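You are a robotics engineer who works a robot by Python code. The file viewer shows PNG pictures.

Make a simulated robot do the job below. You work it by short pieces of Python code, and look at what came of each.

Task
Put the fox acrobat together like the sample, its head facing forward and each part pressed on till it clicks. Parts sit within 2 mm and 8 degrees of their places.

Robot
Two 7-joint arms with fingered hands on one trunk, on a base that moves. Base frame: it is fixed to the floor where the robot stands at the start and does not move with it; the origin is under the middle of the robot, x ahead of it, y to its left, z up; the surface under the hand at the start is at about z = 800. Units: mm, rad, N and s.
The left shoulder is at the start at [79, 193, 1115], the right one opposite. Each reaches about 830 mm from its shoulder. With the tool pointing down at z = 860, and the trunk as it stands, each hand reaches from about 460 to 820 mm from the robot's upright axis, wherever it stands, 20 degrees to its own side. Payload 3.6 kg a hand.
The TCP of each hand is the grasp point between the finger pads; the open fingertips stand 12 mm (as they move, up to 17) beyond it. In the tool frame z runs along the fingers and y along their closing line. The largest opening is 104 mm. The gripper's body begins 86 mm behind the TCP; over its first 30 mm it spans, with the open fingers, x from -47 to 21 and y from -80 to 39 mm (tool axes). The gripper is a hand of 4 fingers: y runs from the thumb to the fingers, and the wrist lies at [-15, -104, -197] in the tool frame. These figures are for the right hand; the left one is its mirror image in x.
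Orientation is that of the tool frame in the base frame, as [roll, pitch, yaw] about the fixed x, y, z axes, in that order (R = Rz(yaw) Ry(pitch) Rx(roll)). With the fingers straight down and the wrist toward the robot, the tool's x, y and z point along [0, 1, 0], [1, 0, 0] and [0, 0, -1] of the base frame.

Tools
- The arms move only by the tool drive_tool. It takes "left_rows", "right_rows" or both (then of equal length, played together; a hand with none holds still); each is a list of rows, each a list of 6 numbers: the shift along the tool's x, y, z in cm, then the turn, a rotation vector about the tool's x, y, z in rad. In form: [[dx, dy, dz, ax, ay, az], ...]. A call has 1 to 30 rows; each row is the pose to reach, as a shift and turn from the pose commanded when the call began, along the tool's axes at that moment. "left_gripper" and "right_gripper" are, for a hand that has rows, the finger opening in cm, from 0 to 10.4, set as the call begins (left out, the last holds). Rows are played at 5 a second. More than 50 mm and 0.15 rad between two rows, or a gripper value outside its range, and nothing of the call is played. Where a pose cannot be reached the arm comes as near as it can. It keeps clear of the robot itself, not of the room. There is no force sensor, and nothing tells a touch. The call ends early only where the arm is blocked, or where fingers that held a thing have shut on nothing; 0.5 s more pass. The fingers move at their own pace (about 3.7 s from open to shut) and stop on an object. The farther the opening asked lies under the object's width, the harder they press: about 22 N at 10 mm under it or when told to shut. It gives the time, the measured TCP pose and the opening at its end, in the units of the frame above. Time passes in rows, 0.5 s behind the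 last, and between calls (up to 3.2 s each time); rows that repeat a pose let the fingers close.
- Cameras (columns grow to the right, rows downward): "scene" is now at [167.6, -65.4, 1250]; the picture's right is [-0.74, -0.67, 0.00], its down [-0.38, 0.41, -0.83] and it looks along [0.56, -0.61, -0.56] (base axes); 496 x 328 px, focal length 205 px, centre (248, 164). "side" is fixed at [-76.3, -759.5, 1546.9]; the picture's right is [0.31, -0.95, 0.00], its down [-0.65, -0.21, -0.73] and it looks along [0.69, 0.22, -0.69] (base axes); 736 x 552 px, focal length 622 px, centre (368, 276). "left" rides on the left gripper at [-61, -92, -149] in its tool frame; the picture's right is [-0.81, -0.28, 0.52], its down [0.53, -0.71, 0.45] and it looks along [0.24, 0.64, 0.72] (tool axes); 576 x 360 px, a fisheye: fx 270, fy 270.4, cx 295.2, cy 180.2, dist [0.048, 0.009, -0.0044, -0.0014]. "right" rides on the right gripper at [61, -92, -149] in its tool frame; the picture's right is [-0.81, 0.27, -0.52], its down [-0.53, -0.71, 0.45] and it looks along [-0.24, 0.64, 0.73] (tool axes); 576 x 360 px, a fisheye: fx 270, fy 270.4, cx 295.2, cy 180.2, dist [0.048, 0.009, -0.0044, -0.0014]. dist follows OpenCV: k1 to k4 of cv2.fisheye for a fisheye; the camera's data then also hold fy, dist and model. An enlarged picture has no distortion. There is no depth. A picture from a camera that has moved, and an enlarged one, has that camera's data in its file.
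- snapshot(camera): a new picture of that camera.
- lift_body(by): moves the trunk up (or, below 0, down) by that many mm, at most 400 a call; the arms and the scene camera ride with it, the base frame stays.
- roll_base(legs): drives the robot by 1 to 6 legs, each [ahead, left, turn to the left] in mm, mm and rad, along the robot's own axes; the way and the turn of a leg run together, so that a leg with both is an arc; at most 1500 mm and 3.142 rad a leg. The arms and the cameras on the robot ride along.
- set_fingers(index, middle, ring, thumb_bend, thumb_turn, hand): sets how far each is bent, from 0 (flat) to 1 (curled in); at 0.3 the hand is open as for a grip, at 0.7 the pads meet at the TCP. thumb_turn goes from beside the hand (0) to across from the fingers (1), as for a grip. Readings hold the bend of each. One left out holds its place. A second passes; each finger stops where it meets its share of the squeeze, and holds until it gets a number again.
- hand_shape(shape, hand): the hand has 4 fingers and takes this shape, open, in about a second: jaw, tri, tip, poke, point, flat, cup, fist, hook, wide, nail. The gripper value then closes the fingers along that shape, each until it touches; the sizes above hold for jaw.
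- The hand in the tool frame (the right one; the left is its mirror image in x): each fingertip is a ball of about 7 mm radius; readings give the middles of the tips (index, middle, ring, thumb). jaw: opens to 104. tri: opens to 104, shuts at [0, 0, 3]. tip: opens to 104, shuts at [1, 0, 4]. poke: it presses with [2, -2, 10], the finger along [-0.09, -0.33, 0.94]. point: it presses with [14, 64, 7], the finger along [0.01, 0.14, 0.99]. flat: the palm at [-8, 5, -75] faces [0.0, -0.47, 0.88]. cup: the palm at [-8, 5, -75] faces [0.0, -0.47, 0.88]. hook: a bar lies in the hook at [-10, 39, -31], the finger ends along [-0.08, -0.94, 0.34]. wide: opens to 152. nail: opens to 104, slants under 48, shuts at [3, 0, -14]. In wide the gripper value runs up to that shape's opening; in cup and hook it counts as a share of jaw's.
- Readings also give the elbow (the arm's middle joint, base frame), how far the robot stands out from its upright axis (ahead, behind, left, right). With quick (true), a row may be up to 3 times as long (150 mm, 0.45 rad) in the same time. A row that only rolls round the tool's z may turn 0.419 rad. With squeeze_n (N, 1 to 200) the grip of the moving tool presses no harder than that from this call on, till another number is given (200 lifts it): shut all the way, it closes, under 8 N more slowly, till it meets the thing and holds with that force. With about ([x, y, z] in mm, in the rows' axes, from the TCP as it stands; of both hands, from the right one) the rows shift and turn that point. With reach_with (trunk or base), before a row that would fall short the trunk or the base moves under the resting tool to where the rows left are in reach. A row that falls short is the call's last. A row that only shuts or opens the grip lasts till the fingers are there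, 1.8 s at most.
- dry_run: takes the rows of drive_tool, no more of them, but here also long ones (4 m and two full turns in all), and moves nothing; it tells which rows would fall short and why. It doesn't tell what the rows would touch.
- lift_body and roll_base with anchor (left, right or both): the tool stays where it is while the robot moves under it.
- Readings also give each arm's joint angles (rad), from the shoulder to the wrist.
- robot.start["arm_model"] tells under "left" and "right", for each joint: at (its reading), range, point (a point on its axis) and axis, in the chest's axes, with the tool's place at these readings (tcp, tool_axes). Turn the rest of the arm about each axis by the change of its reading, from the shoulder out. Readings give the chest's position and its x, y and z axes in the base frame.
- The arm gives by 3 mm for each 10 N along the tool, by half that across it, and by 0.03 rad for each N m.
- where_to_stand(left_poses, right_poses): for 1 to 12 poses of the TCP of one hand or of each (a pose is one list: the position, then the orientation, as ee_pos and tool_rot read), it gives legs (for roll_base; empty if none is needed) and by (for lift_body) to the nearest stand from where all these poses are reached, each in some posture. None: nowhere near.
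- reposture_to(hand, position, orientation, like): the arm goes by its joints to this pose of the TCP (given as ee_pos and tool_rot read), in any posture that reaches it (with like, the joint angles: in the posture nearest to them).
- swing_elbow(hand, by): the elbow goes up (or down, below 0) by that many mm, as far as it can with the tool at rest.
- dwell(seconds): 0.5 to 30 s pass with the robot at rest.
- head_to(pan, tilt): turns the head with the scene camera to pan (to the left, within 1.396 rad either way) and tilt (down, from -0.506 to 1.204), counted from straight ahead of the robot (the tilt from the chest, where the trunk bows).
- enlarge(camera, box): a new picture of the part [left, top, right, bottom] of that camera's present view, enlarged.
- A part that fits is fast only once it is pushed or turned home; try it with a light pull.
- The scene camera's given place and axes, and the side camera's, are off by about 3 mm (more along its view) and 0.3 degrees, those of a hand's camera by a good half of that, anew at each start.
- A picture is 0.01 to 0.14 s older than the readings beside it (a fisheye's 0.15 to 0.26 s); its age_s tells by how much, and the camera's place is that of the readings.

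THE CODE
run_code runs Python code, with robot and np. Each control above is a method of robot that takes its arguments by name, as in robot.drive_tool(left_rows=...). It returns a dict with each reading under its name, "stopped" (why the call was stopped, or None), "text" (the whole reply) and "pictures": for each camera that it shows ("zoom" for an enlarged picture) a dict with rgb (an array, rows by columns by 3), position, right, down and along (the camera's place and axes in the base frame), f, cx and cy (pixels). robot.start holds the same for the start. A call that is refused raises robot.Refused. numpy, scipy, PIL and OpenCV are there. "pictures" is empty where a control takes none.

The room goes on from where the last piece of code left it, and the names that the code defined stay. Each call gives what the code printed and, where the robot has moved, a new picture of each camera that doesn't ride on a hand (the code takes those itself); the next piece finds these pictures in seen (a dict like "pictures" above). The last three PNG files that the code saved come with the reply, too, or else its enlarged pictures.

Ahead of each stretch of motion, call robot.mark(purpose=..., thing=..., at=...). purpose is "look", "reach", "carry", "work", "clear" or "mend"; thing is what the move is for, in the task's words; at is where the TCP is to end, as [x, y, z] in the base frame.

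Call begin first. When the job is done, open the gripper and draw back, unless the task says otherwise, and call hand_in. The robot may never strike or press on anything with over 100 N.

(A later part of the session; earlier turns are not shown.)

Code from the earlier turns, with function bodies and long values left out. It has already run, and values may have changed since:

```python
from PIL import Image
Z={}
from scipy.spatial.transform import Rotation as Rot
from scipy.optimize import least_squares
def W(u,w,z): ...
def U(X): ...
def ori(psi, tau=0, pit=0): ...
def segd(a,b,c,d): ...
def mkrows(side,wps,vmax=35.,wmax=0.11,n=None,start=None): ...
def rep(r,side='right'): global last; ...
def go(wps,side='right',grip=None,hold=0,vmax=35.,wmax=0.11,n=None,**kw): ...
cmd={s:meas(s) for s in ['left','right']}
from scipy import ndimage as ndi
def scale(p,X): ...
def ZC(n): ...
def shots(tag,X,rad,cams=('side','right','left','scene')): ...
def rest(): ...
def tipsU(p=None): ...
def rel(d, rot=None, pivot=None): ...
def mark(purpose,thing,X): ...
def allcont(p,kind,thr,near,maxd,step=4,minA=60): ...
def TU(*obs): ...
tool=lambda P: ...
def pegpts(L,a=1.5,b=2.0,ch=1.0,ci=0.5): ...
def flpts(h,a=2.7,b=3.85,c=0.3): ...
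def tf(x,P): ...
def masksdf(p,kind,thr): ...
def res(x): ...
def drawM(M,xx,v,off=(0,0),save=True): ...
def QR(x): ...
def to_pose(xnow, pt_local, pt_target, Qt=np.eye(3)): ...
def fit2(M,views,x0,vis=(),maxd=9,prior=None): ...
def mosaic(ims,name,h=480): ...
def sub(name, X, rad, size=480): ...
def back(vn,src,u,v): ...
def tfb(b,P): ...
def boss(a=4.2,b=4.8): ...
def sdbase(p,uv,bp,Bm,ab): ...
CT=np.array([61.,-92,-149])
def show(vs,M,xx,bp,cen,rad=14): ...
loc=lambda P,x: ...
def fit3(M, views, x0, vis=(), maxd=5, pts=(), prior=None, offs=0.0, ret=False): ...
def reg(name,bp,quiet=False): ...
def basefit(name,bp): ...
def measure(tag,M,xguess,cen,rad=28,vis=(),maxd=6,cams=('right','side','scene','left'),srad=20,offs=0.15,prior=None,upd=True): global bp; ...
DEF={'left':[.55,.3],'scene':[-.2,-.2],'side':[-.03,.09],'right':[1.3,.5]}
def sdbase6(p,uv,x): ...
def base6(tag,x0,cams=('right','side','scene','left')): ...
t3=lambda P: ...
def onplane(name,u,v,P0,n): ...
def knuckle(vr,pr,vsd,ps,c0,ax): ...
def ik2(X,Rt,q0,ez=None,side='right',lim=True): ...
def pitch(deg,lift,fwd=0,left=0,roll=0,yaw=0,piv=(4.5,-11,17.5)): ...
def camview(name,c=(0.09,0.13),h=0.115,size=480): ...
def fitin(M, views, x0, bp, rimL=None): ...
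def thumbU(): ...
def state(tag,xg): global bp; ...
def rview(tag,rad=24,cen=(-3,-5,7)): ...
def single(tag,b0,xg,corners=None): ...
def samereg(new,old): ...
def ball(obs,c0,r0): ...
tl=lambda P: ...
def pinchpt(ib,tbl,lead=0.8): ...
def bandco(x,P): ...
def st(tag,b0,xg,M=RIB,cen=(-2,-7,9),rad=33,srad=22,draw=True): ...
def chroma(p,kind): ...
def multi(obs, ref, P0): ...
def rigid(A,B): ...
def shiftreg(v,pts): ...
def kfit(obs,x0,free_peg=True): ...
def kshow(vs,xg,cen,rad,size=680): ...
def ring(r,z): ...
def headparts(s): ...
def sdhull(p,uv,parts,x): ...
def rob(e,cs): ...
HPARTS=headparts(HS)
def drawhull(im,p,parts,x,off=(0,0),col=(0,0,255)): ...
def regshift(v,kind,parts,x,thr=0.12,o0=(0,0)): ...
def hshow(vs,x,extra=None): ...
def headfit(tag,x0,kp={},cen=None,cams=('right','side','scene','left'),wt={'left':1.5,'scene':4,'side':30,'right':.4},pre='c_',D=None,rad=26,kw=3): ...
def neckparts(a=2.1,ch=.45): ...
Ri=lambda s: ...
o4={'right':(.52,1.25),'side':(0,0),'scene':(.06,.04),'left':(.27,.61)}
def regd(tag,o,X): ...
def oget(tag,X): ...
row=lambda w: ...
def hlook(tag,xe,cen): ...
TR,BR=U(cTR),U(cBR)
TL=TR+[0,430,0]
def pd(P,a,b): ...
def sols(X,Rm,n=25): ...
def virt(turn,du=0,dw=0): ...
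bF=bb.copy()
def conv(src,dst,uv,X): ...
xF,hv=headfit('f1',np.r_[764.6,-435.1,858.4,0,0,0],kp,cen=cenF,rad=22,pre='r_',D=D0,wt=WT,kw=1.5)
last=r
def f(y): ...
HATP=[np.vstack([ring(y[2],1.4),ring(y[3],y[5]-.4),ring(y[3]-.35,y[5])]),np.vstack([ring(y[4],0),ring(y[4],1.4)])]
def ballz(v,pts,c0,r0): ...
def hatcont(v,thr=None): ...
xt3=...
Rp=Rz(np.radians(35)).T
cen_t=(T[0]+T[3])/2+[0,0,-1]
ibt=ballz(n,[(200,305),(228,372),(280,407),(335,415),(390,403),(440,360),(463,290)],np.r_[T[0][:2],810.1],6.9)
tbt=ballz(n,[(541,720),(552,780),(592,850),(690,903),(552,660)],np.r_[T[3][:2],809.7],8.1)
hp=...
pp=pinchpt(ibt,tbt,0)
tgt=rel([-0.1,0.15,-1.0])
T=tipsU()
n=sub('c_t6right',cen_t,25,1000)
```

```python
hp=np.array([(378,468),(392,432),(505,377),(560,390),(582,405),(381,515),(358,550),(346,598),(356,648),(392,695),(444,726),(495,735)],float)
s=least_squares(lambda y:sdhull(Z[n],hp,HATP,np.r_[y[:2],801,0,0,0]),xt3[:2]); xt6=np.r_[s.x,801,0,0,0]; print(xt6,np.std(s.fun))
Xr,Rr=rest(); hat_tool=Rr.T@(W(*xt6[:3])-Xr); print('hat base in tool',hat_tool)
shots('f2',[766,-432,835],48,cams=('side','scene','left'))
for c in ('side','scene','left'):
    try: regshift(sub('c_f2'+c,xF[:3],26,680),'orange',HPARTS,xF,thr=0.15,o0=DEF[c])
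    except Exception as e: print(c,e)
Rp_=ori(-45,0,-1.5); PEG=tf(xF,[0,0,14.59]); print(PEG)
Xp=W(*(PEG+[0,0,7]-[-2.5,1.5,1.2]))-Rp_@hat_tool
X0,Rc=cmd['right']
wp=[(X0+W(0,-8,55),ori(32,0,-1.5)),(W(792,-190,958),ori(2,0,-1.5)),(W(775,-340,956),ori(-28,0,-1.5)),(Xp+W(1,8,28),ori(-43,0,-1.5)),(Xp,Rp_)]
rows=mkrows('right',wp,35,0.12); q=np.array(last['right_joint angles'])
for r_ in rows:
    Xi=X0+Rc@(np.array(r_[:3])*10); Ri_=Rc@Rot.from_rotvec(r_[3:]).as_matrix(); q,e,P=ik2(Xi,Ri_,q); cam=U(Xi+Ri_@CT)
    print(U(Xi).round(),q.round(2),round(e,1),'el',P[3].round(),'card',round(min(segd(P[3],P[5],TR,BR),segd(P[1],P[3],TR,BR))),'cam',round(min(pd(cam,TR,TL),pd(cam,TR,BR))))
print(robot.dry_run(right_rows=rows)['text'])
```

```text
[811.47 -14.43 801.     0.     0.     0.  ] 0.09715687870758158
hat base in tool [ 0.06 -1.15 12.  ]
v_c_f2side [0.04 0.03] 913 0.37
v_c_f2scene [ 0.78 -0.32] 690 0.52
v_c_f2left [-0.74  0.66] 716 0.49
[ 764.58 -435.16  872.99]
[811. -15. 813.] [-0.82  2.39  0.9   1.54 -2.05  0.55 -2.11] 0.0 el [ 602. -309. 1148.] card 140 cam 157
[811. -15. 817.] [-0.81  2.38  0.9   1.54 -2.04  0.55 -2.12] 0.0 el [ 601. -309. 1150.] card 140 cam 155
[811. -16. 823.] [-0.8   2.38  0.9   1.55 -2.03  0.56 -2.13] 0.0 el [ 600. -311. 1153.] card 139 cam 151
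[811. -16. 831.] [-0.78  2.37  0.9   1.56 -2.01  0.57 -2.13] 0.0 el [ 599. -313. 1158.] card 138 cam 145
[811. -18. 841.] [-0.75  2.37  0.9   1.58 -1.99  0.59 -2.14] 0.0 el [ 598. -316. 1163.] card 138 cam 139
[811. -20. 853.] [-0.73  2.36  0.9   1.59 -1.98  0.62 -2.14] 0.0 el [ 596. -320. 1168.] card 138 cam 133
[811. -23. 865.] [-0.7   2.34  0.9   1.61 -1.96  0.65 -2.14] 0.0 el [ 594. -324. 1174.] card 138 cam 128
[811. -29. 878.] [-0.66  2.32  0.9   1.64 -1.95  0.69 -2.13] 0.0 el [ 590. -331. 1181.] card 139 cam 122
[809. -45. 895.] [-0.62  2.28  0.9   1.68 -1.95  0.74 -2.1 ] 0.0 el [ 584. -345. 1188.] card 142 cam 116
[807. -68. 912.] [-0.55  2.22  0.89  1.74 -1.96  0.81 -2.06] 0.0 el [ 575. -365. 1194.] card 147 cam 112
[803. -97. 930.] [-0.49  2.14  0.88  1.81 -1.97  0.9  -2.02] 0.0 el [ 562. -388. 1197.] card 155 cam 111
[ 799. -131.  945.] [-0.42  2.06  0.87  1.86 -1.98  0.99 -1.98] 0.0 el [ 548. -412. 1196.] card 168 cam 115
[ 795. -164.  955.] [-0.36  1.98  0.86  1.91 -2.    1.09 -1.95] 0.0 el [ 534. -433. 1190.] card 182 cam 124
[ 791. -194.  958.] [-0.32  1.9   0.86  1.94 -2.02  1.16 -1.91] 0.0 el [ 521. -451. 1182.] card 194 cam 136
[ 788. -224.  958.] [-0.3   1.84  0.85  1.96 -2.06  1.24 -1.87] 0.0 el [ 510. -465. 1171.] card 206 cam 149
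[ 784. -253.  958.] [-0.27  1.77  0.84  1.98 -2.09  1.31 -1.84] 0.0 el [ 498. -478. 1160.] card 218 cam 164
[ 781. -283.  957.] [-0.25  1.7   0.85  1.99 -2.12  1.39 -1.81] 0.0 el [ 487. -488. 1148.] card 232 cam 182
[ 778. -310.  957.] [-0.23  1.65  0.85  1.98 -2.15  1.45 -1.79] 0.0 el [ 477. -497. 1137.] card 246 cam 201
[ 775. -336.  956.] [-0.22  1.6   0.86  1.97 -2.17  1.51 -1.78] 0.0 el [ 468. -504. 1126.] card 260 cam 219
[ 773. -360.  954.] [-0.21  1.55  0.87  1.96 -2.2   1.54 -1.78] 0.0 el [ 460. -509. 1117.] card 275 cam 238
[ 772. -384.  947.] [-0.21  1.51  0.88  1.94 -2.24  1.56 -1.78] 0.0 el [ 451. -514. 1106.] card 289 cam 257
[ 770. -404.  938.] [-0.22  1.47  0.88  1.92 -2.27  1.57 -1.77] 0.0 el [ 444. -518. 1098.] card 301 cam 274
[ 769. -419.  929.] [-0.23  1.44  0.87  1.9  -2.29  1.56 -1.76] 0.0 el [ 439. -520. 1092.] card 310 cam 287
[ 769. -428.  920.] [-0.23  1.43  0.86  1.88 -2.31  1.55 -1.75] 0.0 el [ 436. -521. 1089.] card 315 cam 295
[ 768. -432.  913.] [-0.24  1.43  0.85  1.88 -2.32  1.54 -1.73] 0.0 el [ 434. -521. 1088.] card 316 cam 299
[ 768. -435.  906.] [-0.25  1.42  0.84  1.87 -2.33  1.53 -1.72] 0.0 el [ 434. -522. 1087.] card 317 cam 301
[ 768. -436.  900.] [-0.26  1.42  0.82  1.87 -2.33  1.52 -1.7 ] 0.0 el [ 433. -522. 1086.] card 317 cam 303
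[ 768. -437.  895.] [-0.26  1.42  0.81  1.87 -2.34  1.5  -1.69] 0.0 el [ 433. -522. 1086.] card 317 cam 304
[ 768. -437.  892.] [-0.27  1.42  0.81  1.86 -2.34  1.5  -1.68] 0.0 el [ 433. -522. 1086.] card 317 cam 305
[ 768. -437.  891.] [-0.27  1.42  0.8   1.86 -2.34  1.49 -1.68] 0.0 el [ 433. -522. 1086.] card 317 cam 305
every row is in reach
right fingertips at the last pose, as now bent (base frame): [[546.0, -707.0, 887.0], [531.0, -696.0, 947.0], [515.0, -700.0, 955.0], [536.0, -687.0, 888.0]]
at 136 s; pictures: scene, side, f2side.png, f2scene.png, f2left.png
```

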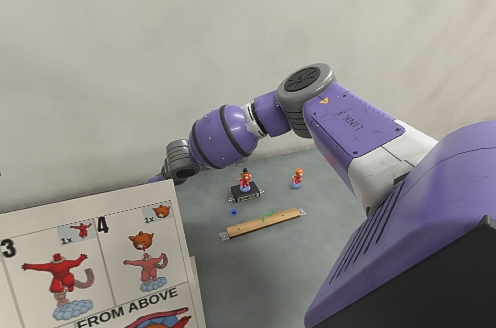

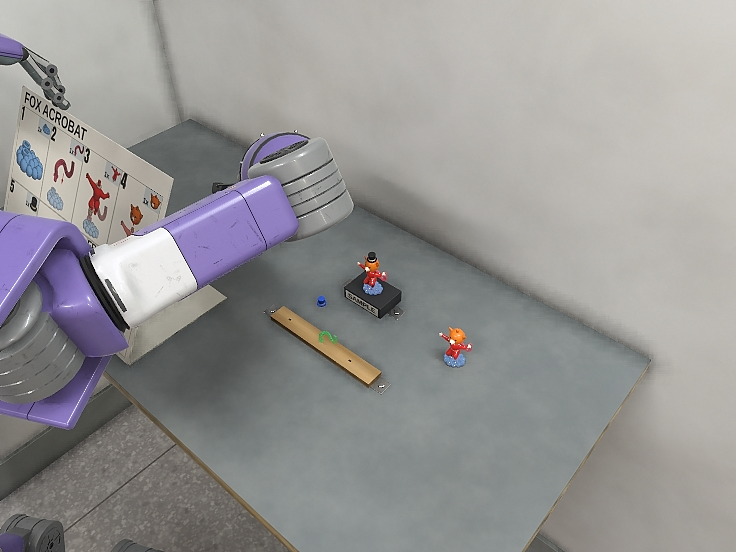

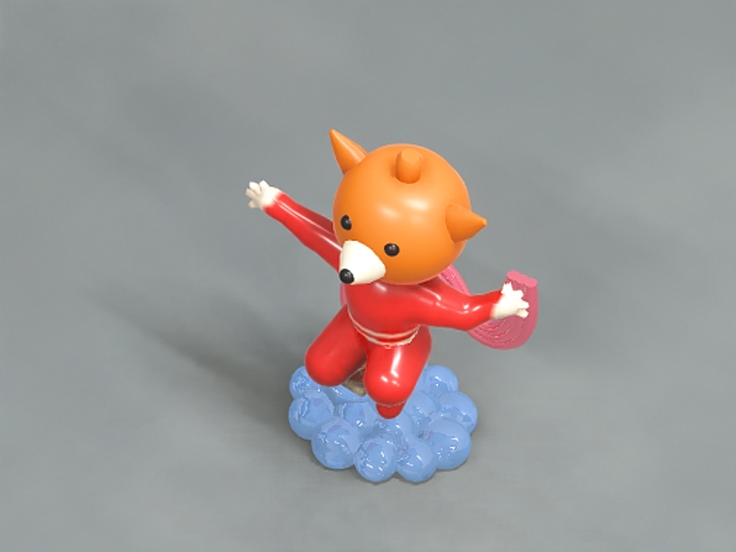

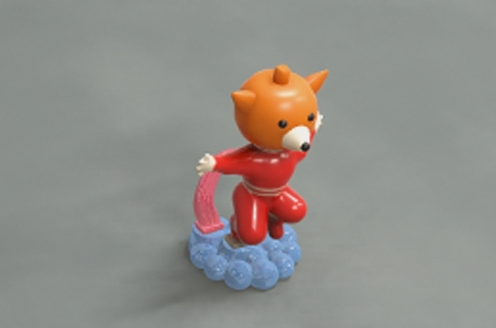

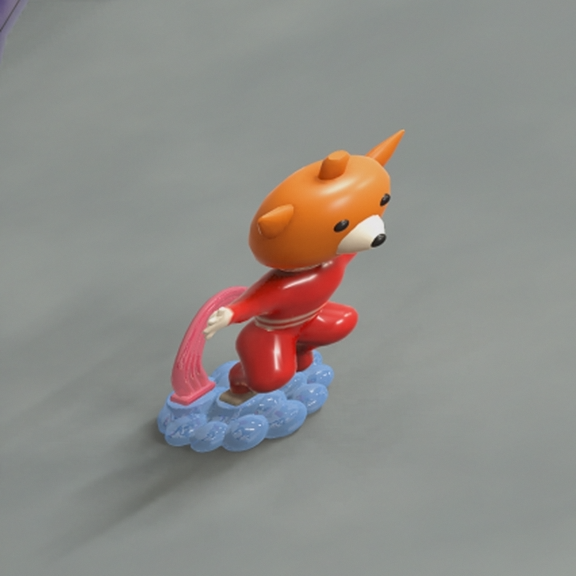

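```python
mark('carry','black hat',Xp+W(0,0,-11.6))
r=go(wp,vmax=35,wmax=0.13,n=28,hold=2)
cen=xF[:3]+[0,0,15]
def tlook(tag,cen,rad=22,x=None):
    x=xF if x is None else x
    shots(tag,cen+[0,0,-4],34); ims=[]; out=[]
    for c in o4:
        v=sub('c_'+tag+c,cen,rad,680)
        try: v=regshift(v,'orange',HPARTS,x,thr=0.15,o0={'right':(0.5,1.2),'side':(0,0),'scene':(.78,-.32),'left':(-.74,.66)}[c])
        except Exception as e: print(c,e)
        out.append(v); ims.append(drawhull(np.clip(255*(Z[v]['rgb']/255.)**0.7,0,255).astype(np.uint8),Z[v],HPARTS,x))
    mosaic(ims[:2],'m1.png',680); mosaic(ims[2:],'m2.png',680); return out
tv=tlook('t7',cen)
```

```text
t 142.3 stopped None right tcp [ 768.11 -436.97  891.6 ] cmd [ 767.63 -437.3   890.82] rot err deg [ 0.02 -0.06  0.17] open 4.0
  tips [[2.1, 10.4, 4.3], [-7.3, -2.8, -59.8], [-25.0, -4.3, -65.2], [0.5, -11.9, 2.9]] bend [0.66, 1.0, 1.0, 0.68, 1.0] q [-0.202, 1.408, 0.761, 1.869, -2.351, 1.51, -1.698] elbow [ 435.54 -522.77 1078.2 ]
v_c_t7right [1.   0.35] 607 0.24
v_c_t7side [ 0.04 -0.08] 880 0.39
v_c_t7scene [ 0.85 -0.33] 578 0.61
v_c_t7left [-0.74  0.67] 533 0.66
at 142 s; pictures: scene, side, t7scene.png, m1.png, m2.png
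```

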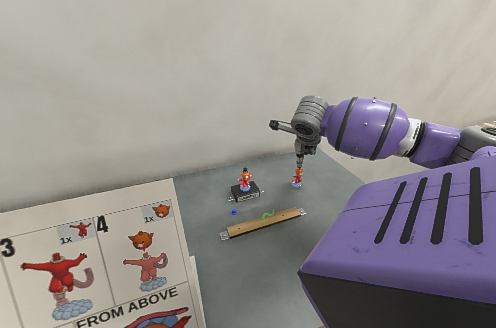

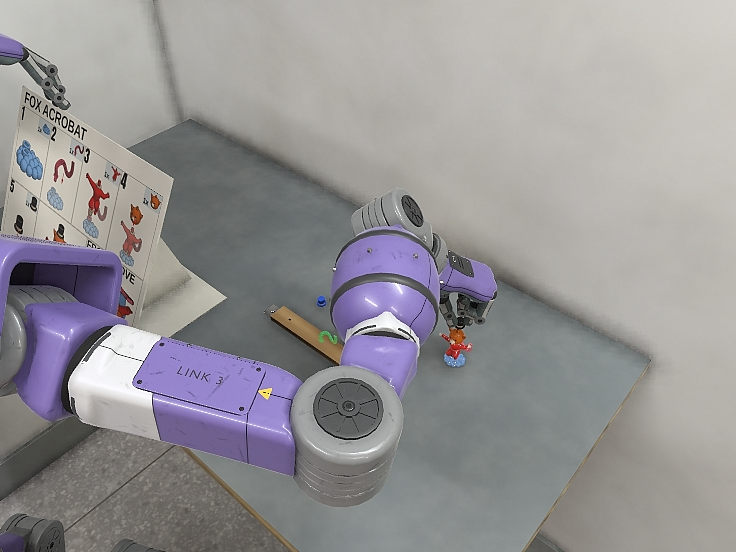

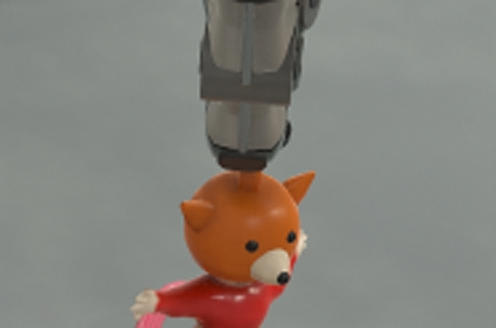

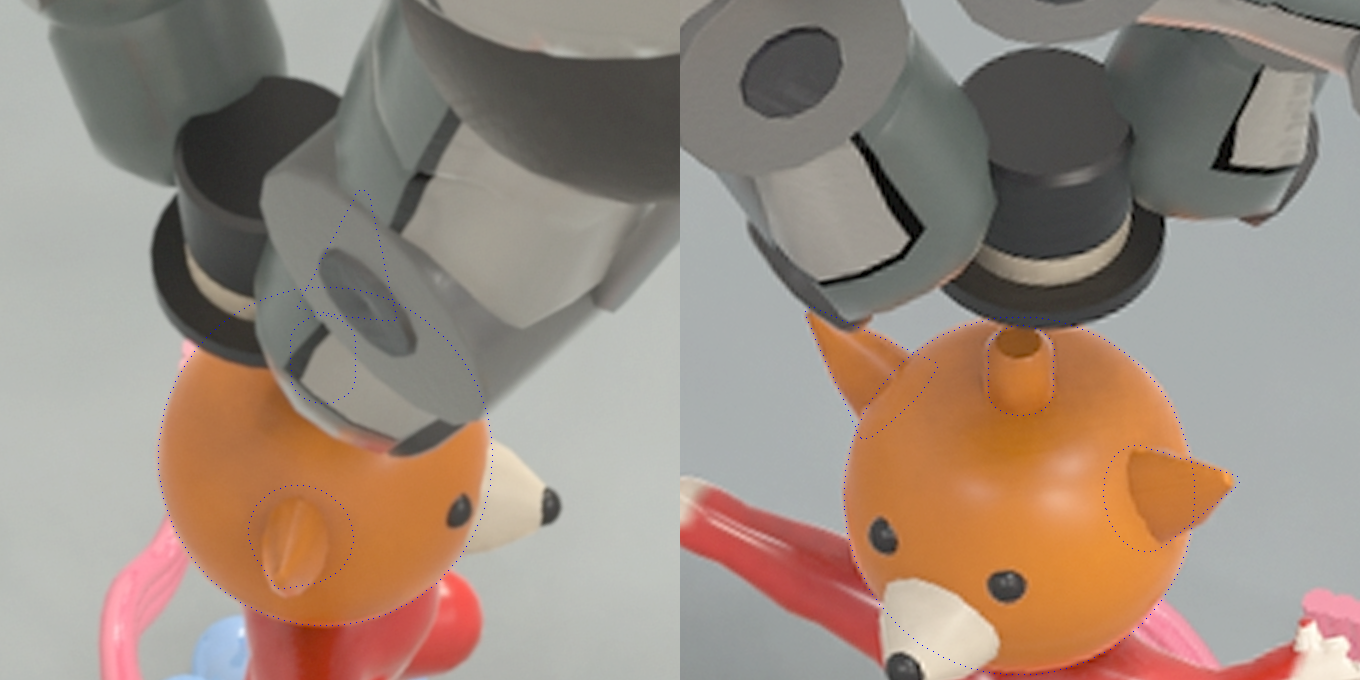

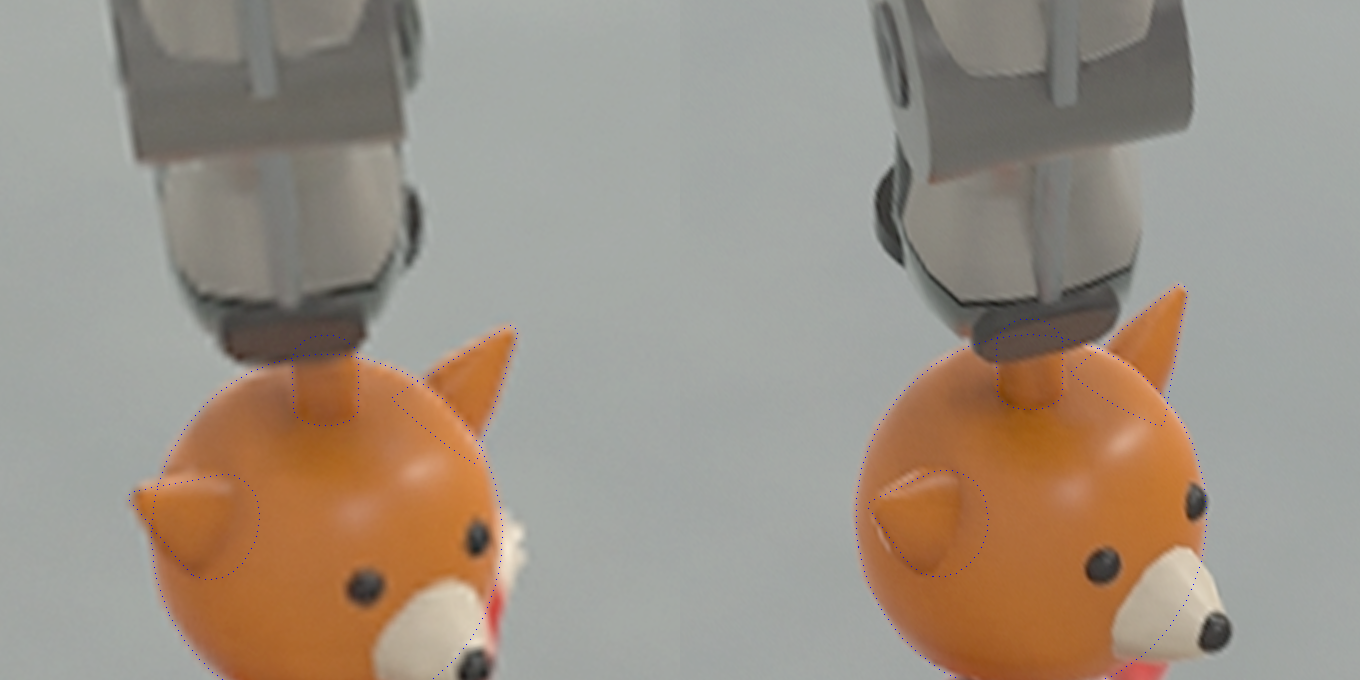

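```python
def snap(v,pts,x,parts,rng_=4):
    p=Z[v]; a=ndi.gaussian_filter(p['rgb'].astype(float),(1,1,0)); sc=scale(p,x[:3]); pts=np.array(pts,float)
    f=lambda q:sdhull(p,q,parts,x)*sc
    g=np.c_[f(pts+[.5,0])-f(pts-[.5,0]),f(pts+[0,.5])-f(pts-[0,.5])]; g/=np.linalg.norm(g,axis=1)[:,None]; pts=pts-f(pts)[:,None]*g; out=[]
    t=np.arange(-rng_,rng_+.01,.25)
    for q,nn in zip(pts,g):
        tt=np.array([-nn[1],nn[0]]); P=q+t[:,None,None]*nn+np.arange(-3,4)[None,:,None]*tt
        prof=np.stack([ndi.map_coordinates(a[...,k],[P[...,1]-.5,P[...,0]-.5],order=3).mean(1) for k in range(3)],1)
        gr=np.linalg.norm(np.gradient(prof,axis=0),axis=1); out.append(q+t[gr.argmax()]*nn)
    return np.array(out)
def hatfit(obs,x0):
    obs={v:np.array(o,float) for v,o in obs.items()}; y=np.array(x0[:5],float)
    f=lambda y:np.r_[np.concatenate([sdhull(Z[v],o,HATP,np.r_[y,0]) for v,o in obs.items()]),0.005*y[3:]]
    for it in range(3):
        s=least_squares(f,y,loss='soft_l1',f_scale=.1); y=s.x; print(y,np.std(s.fun).round(3))
        if it<2: obs={v:snap(v,o,np.r_[y,0],HATP) for v,o in obs.items()}
    print('sd',np.sqrt(np.diag(np.linalg.inv(s.jac.T@s.jac)))*np.std(s.fun))
    return np.r_[y,0],obs
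def tshow(tv,x):
    ims=[drawhull(np.clip(255*(Z[v]['rgb']/255.)**0.7,0,255).astype(np.uint8),Z[v],HATP,x,col=(0,255,255)) for v in tv]
    mosaic(ims[:2],'m1.png',680); mosaic(ims[2:],'m2.png',680)
obs={tv[0]:[(174,158),(180,130),(270,76),(300,79),(335,93),(176,185),(158,222),(151,258),(158,300),(185,337),(225,361),(258,367)],
tv[1]:[(284,82),(310,58),(360,47),(410,57),(452,135),(452,185),(478,215),(485,240),(470,285),(425,319),(375,328),(305,318),(268,293)],
tv[2]:[(424,215),(419,192),(419,250)],tv[3]:[(195,210),(202,180),(204,243)]}
xt7,ob7=hatfit(obs,np.r_[PEG+[3,0,7],0,0])
print('hat base - peg top',xt7[:3]-PEG)
tshow(tv,xt7)
```

```text
[ 767.39 -435.38  880.22   -2.08    0.04] 0.232
[ 767.37 -435.23  880.21   -0.57    0.01] 0.095
[ 767.37 -435.24  880.21   -0.62   -0.02] 0.097
sd [0.06 0.08 0.07 0.86 0.55]
hat base - peg top [ 2.8  -0.08  7.22]
at 142 s; pictures: m1.png, m2.png
```

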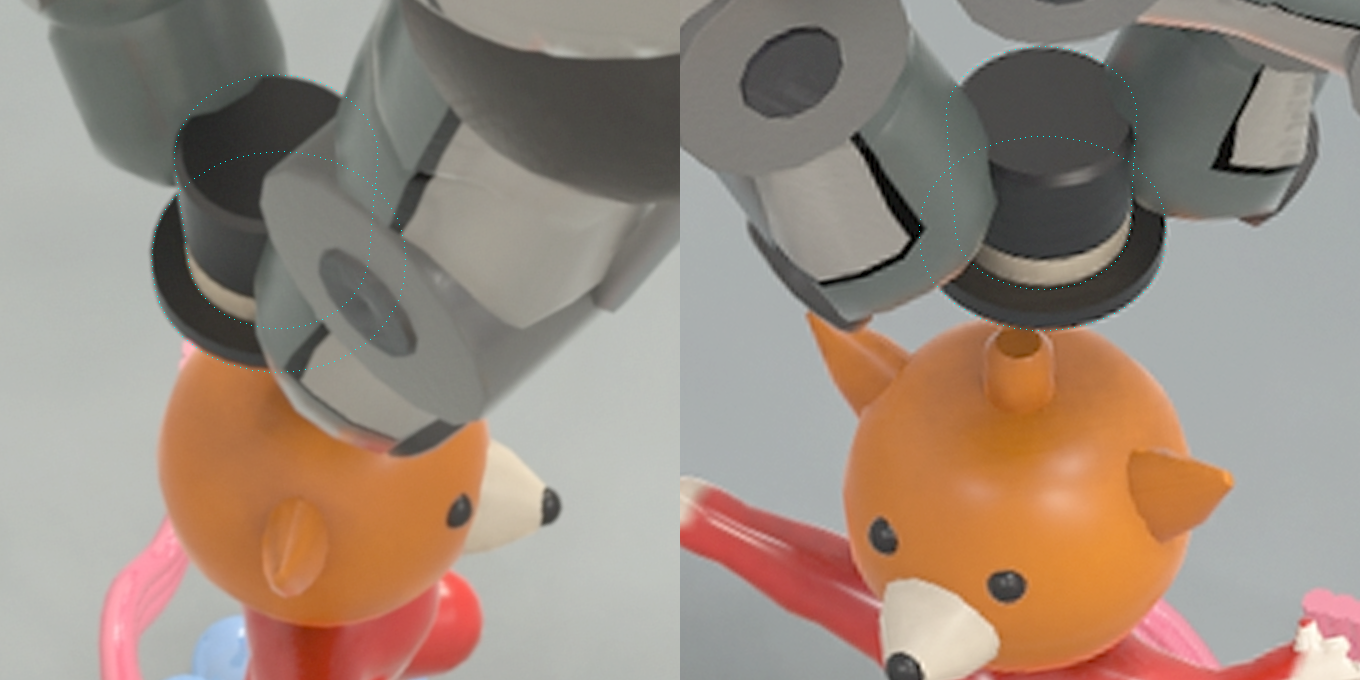

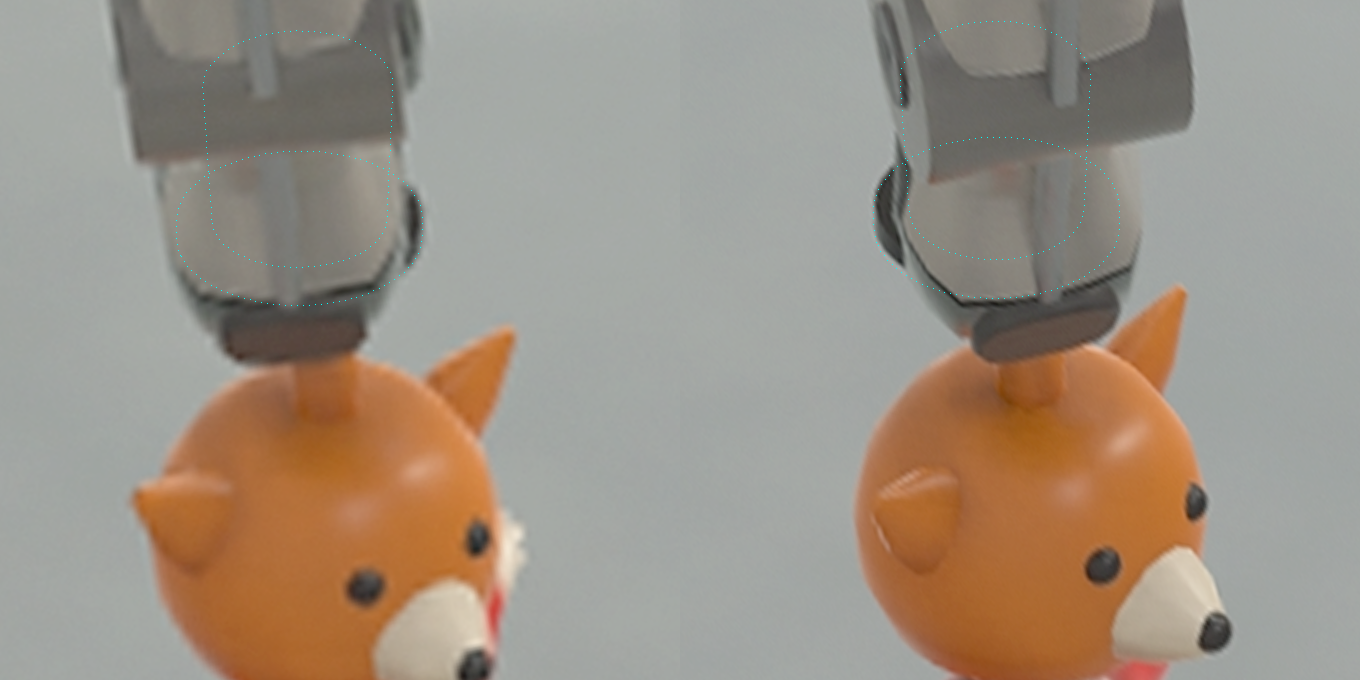

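```python
PEG=PEG+[-0.1,0.03,0]
tgt=rel(PEG+[0,0,1.3]-xt7[:3])
mark('carry','black hat',tgt[0]+W(0,0,-5.9))
r=go([tgt],hold=2,n=4)
tv=tlook('t8',cen,rad=20)
xe=np.r_[PEG+[0,0,1.3],xt7[3:]]
tshow(tv,xe)
```

```text
t 143.6 stopped None right tcp [ 765.66 -436.8   885.3 ] cmd [ 764.73 -437.19  884.9 ] rot err deg [ 0.11 -0.14  0.17] open 4.0
  tips [[2.1, 10.4, 4.3], [-7.3, -2.8, -59.8], [-25.0, -4.3, -65.2], [0.5, -11.9, 2.9]] bend [0.66, 1.0, 1.0, 0.68, 1.0] q [-0.209, 1.398, 0.754, 1.881, -2.363, 1.504, -1.688] elbow [ 428.47 -523.22 1074.6 ]
v_c_t8right [ 0.59 -0.83] 492 0.31
v_c_t8side [ 0.04 -0.05] 729 0.29
v_c_t8scene [ 0.76 -0.28] 589 0.51
v_c_t8left [-0.85  0.61] 563 0.5
at 144 s; pictures: scene, side, t8scene.png, m1.png, m2.png
```

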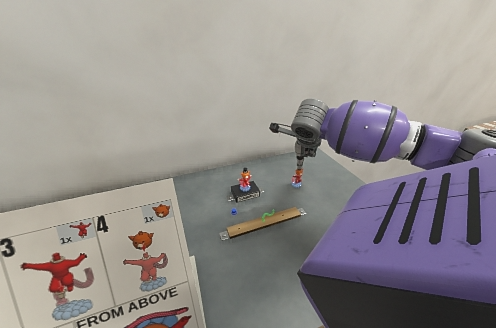

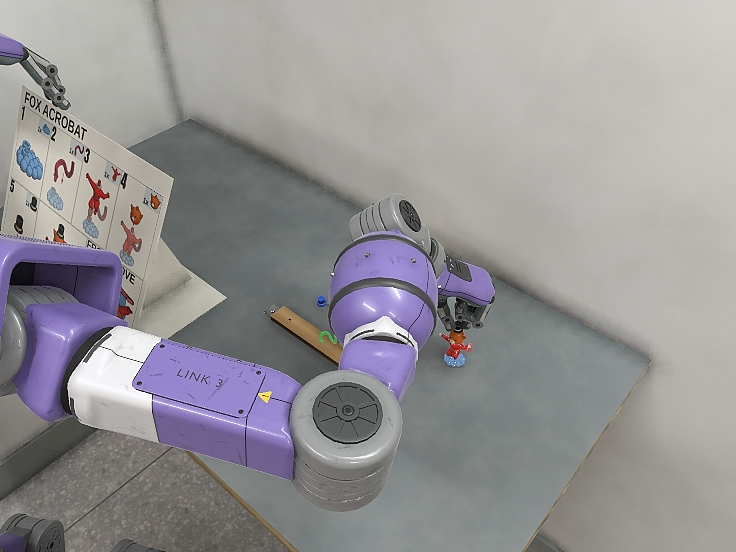

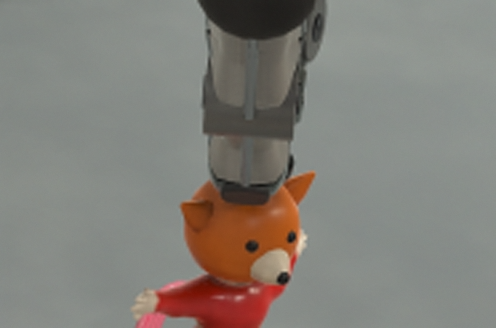

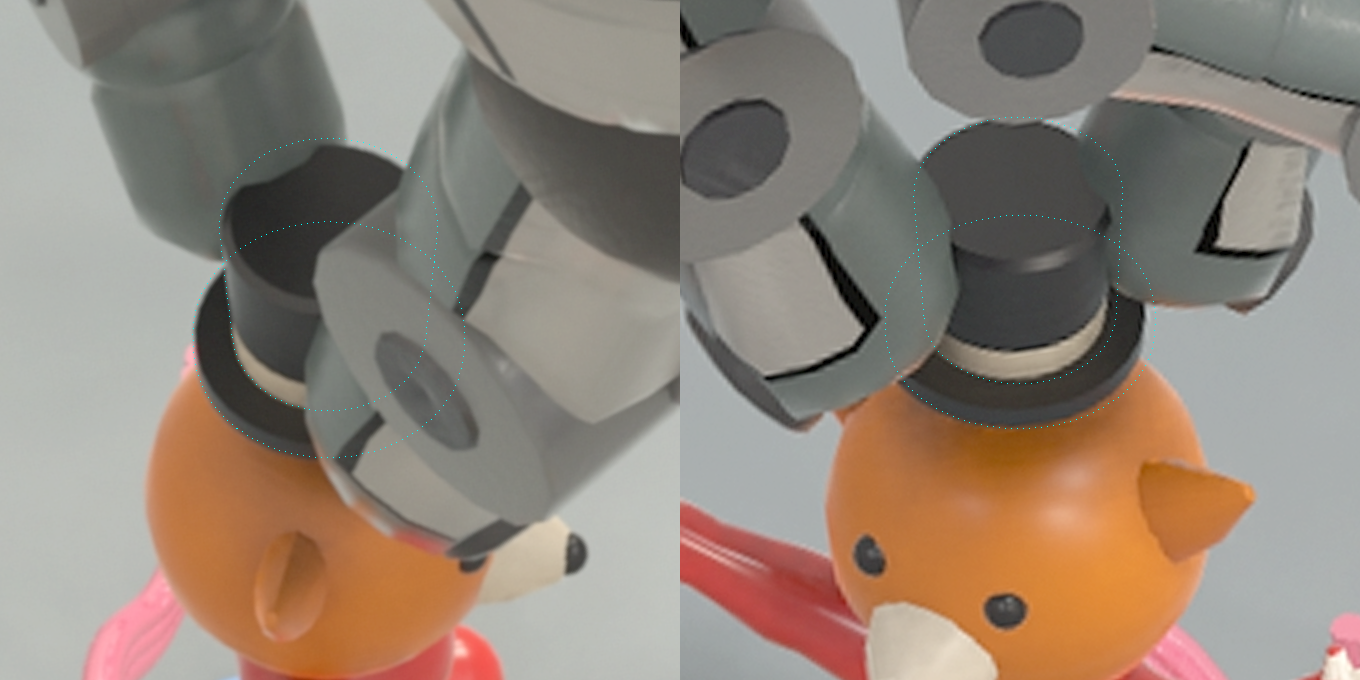

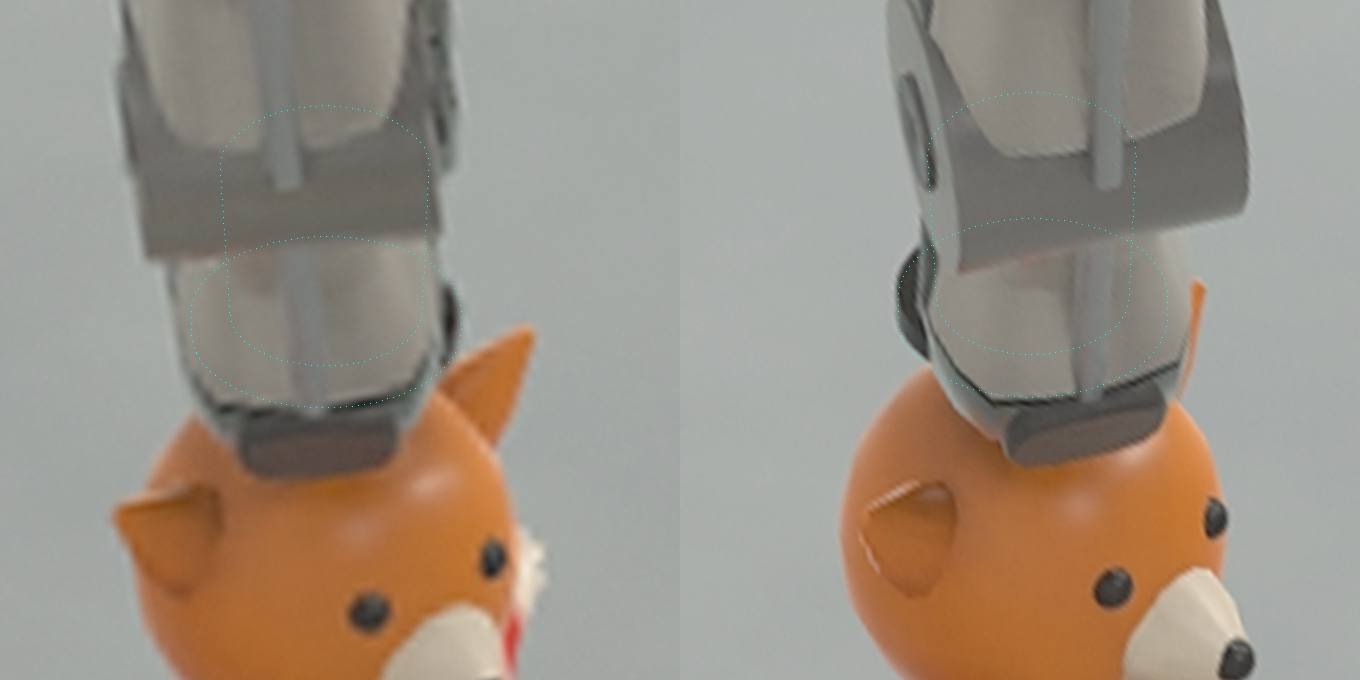

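```python
obs={tv[0]:[(222,232),(229,200),(328,143),(360,147),(400,165),(224,258),(204,300),(196,340),(204,385),(233,425),(275,450),(314,457)],
tv[1]:[(245,160),(275,133),(325,121),(385,131),(431,225),(429,275),(460,305),(466,333),(449,381),(400,418),(345,428),(268,417),(228,390)],
tv[2]:[(461,315),(456,291),(455,352)],tv[3]:[(215,297),(222,264),(224,334)]}
xt8,ob8=hatfit(obs,xe)
print('hat base - peg top',xt8[:3]-PEG)
ims=[drawhull(drawhull(np.clip(255*(Z[v]['rgb']/255.)**0.7,0,255).astype(np.uint8),Z[v],HATP,xt8,col=(0,255,255)),Z[v],HPARTS,xF) for v in tv]
mosaic(ims[:2],'m1.png',680)
```

```text
[ 764.16 -434.79  874.3     0.11    0.49] 0.27
[ 764.21 -434.76  874.39   -0.95   -0.29] 0.106
[ 764.24 -434.78  874.42   -1.52   -0.82] 0.118
sd [0.08 0.09 0.09 0.95 0.75]
hat base - peg top [-0.24  0.35  1.43]
at 144 s; pictures: m1.png
```

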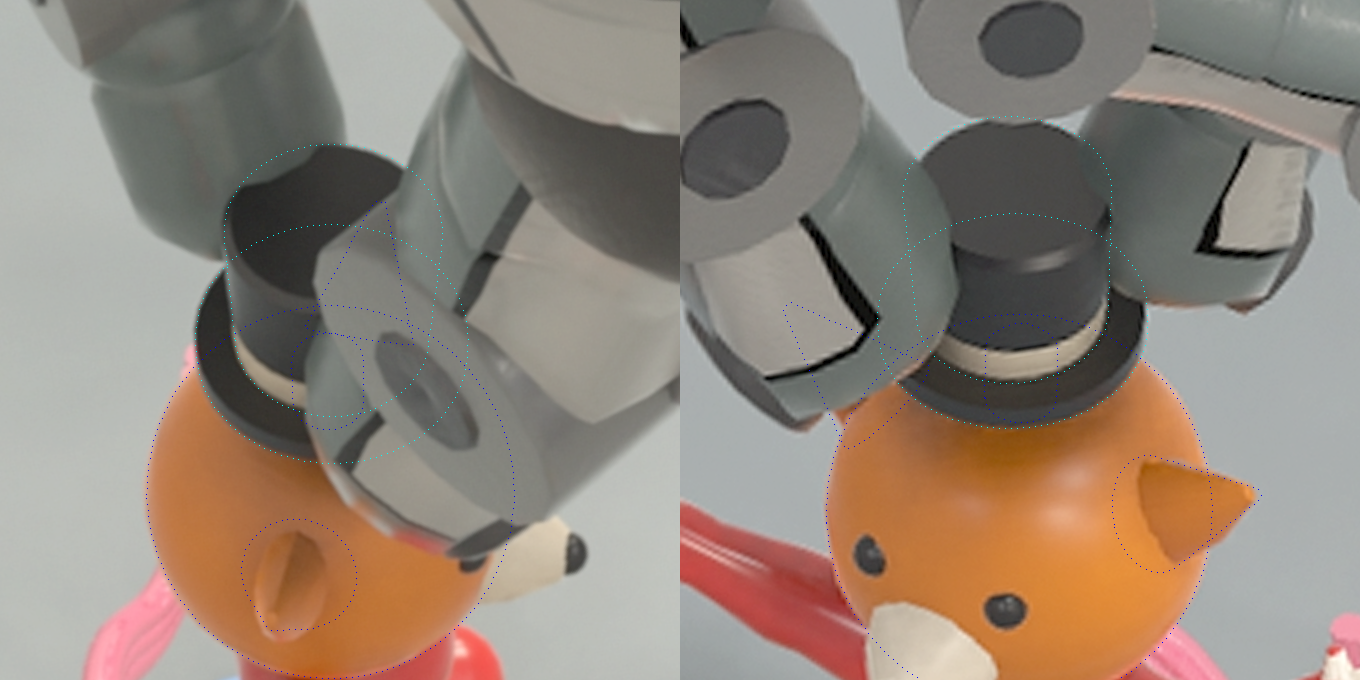

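```python
X0,Rc=cmd['right']
w2=rel([0.2,-0.3,-4.4])
rows=[row(rel([0.2,-0.3,dz])) for dz in (-0.5,-1.4,-2.7,-3.9,-4.4,-4.4,-4.4)]
mark('carry','black hat',w2[0]+W(0,0,-1.6))
r=robot.drive_tool(right_rows=rows); cmd['right']=w2; rep(r)
tv=tlook('t9',cen+[0,0,-3],rad=20)
xe=np.r_[PEG+[0,0,-3],0,0,0]
ims=[drawhull(drawhull(np.clip(255*(Z[v]['rgb']/255.)**0.7,0,255).astype(np.uint8),Z[v],HATP,xe,col=(0,255,255)),Z[v],HPARTS,xF) for v in tv]
mosaic(ims[:2],'m1.png',680); mosaic(ims[2:],'m2.png',680)
```

```text
t 145.1 stopped None right tcp [ 764.93 -435.05  882.1 ] cmd [ 764.93 -437.49  880.5 ] rot err deg [ 0.02 -0.06  0.17] open 4.0
  tips [[2.1, 10.4, 4.3], [-7.3, -2.8, -59.8], [-25.0, -4.3, -65.2], [0.5, -11.9, 2.9]] bend [0.66, 1.0, 1.0, 0.68, 1.0] q [-0.213, 1.398, 0.744, 1.88, -2.367, 1.494, -1.681] elbow [ 430.13 -521.99 1076.  ]
v_c_t9right [ 1.58 -0.17] 578 0.29
v_c_t9side [ 0.18 -0.17] 830 0.24
v_c_t9scene [ 0.74 -0.3 ] 676 0.46
v_c_t9left [-0.97  0.73] 594 0.45
at 145 s; pictures: scene, side, t9scene.png, m1.png, m2.png
```

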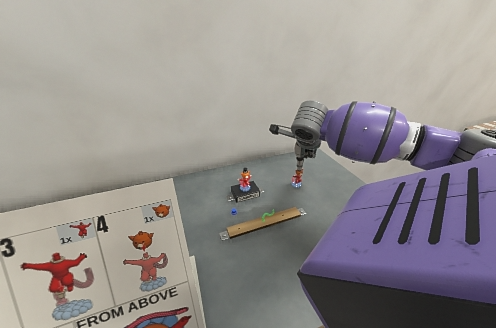

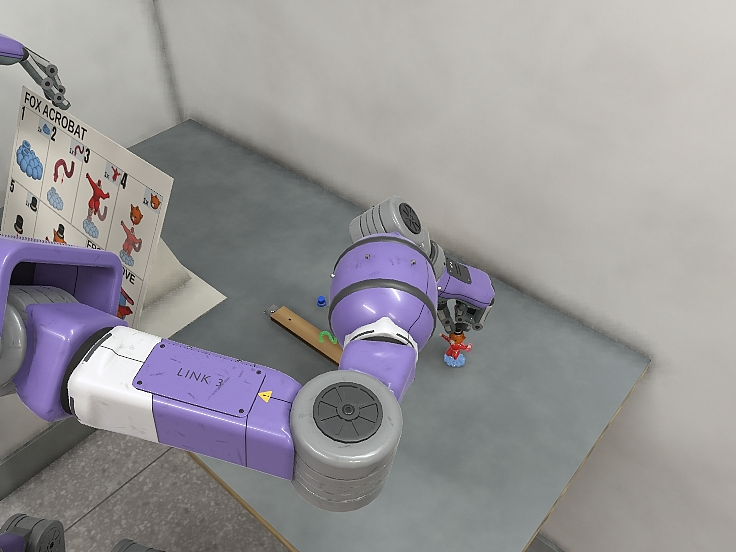

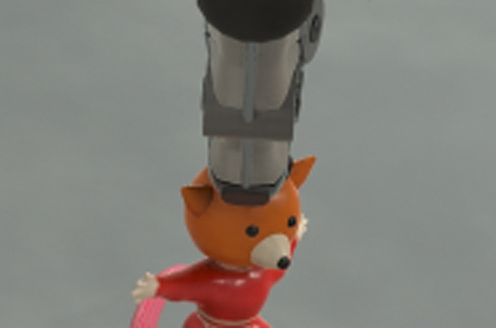

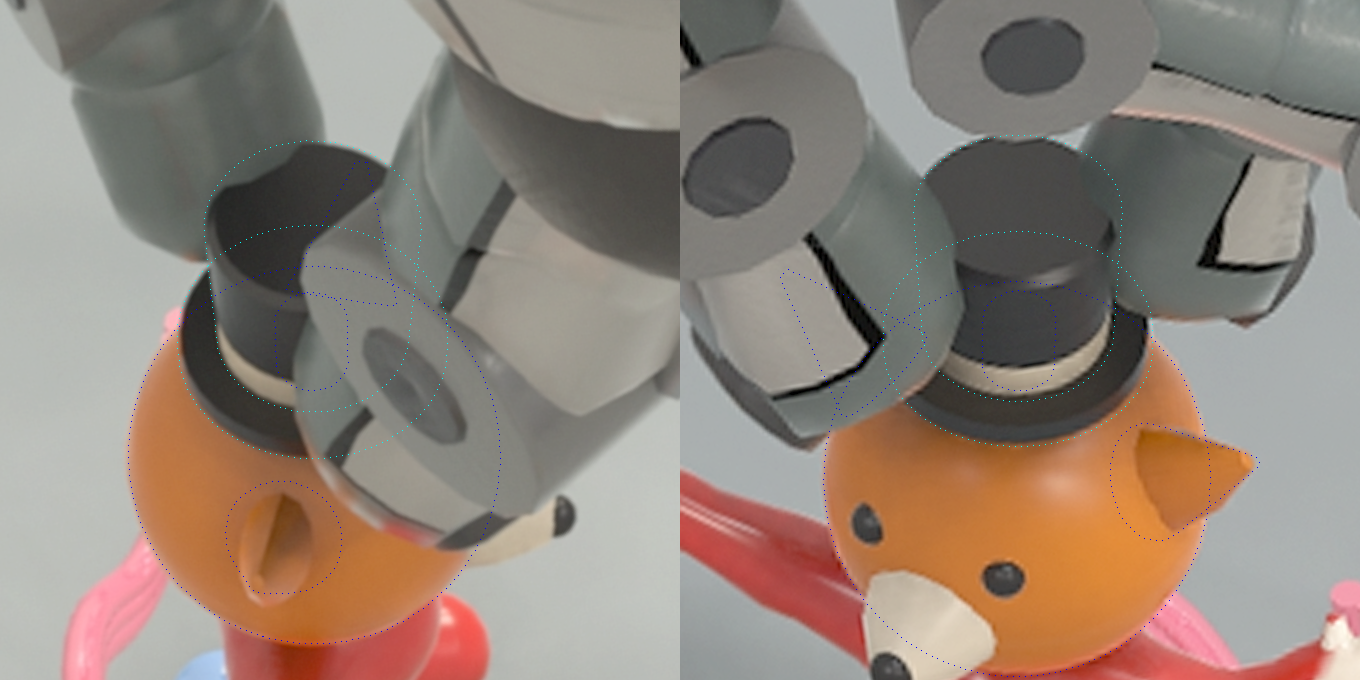

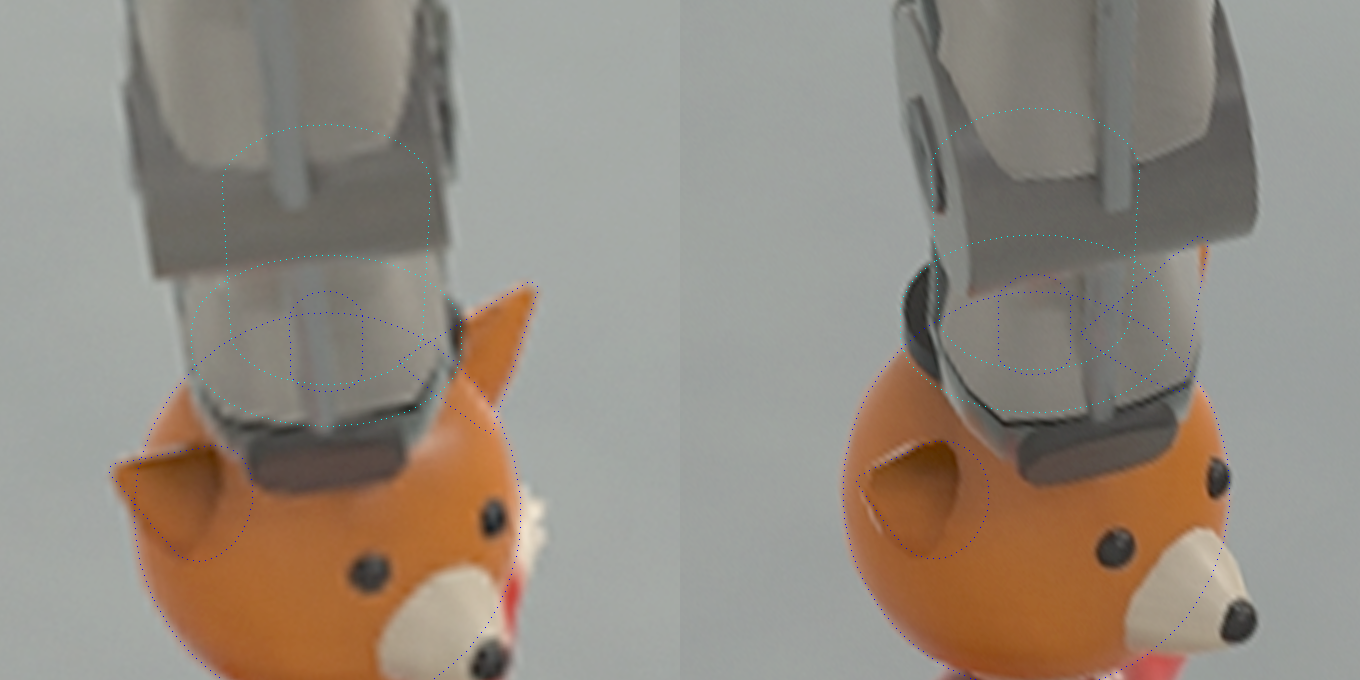

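```python
m_un=U(rest()[0])
tgt=rel([-0.2,0,-5.6])
mark('work','black hat',tgt[0])
r=go([tgt],hold=2,n=5,grip=0,squeeze_n=9)
print(U(rest()[0])-m_un)
tv=tlook('t10',cen+[0,0,-3],rad=20)
xe=np.r_[PEG+[0,0,-4.57],0,0,0]
def both(tv,xe):
    ims=[drawhull(drawhull(np.clip(255*(Z[v]['rgb']/255.)**0.7,0,255).astype(np.uint8),Z[v],HATP,xe,col=(0,255,255)),Z[v],HPARTS,xF) for v in tv]
    mosaic(ims[:2],'m1.png',680); mosaic(ims[2:],'m2.png',680)
DEF['scene']=[0.7,-0.2]; DEF['left']=[-0.9,0.3]
shots('t10b',[766,-432,835],48); b_p,vs=base6('t10b',bF)
both(tv,xe)
```

```text
t 146.6 stopped None right tcp [ 765.48 -436.12  877.7 ] cmd [ 764.73 -437.49  874.9 ] rot err deg [-0.06 -0.3   0.23] open 3.7
  tips [[2.1, 10.4, 4.3], [-7.3, -2.8, -59.8], [-25.0, -4.3, -65.2], [0.9, -11.0, 3.4]] bend [0.66, 1.0, 1.0, 0.67, 1.0] q [-0.216, 1.401, 0.731, 1.876, -2.372, 1.482, -1.669] elbow [ 429.26 -522.24 1075.9 ]
[ 0.44  0.13 -2.4 ]
v_c_t10right [1.73 0.24] 580 0.28
v_c_t10side [ 0.29 -0.2 ] 859 0.2
v_c_t10scene [ 0.94 -0.5 ] 700 0.45
v_c_t10left [-0.62  0.4 ] 599 0.41
   right 376 0.43
   side 269 0.76
   scene 172 0.59
   left 257 0.57
base6 [ 773.42 -425.46  811.14    0.14   -0.35   -0.1    -1.02    1.35    0.     -0.      0.08    0.04   -0.28    0.51]
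at 147 s; pictures: scene, side, t10bscene.png, m1.png, m2.png
```

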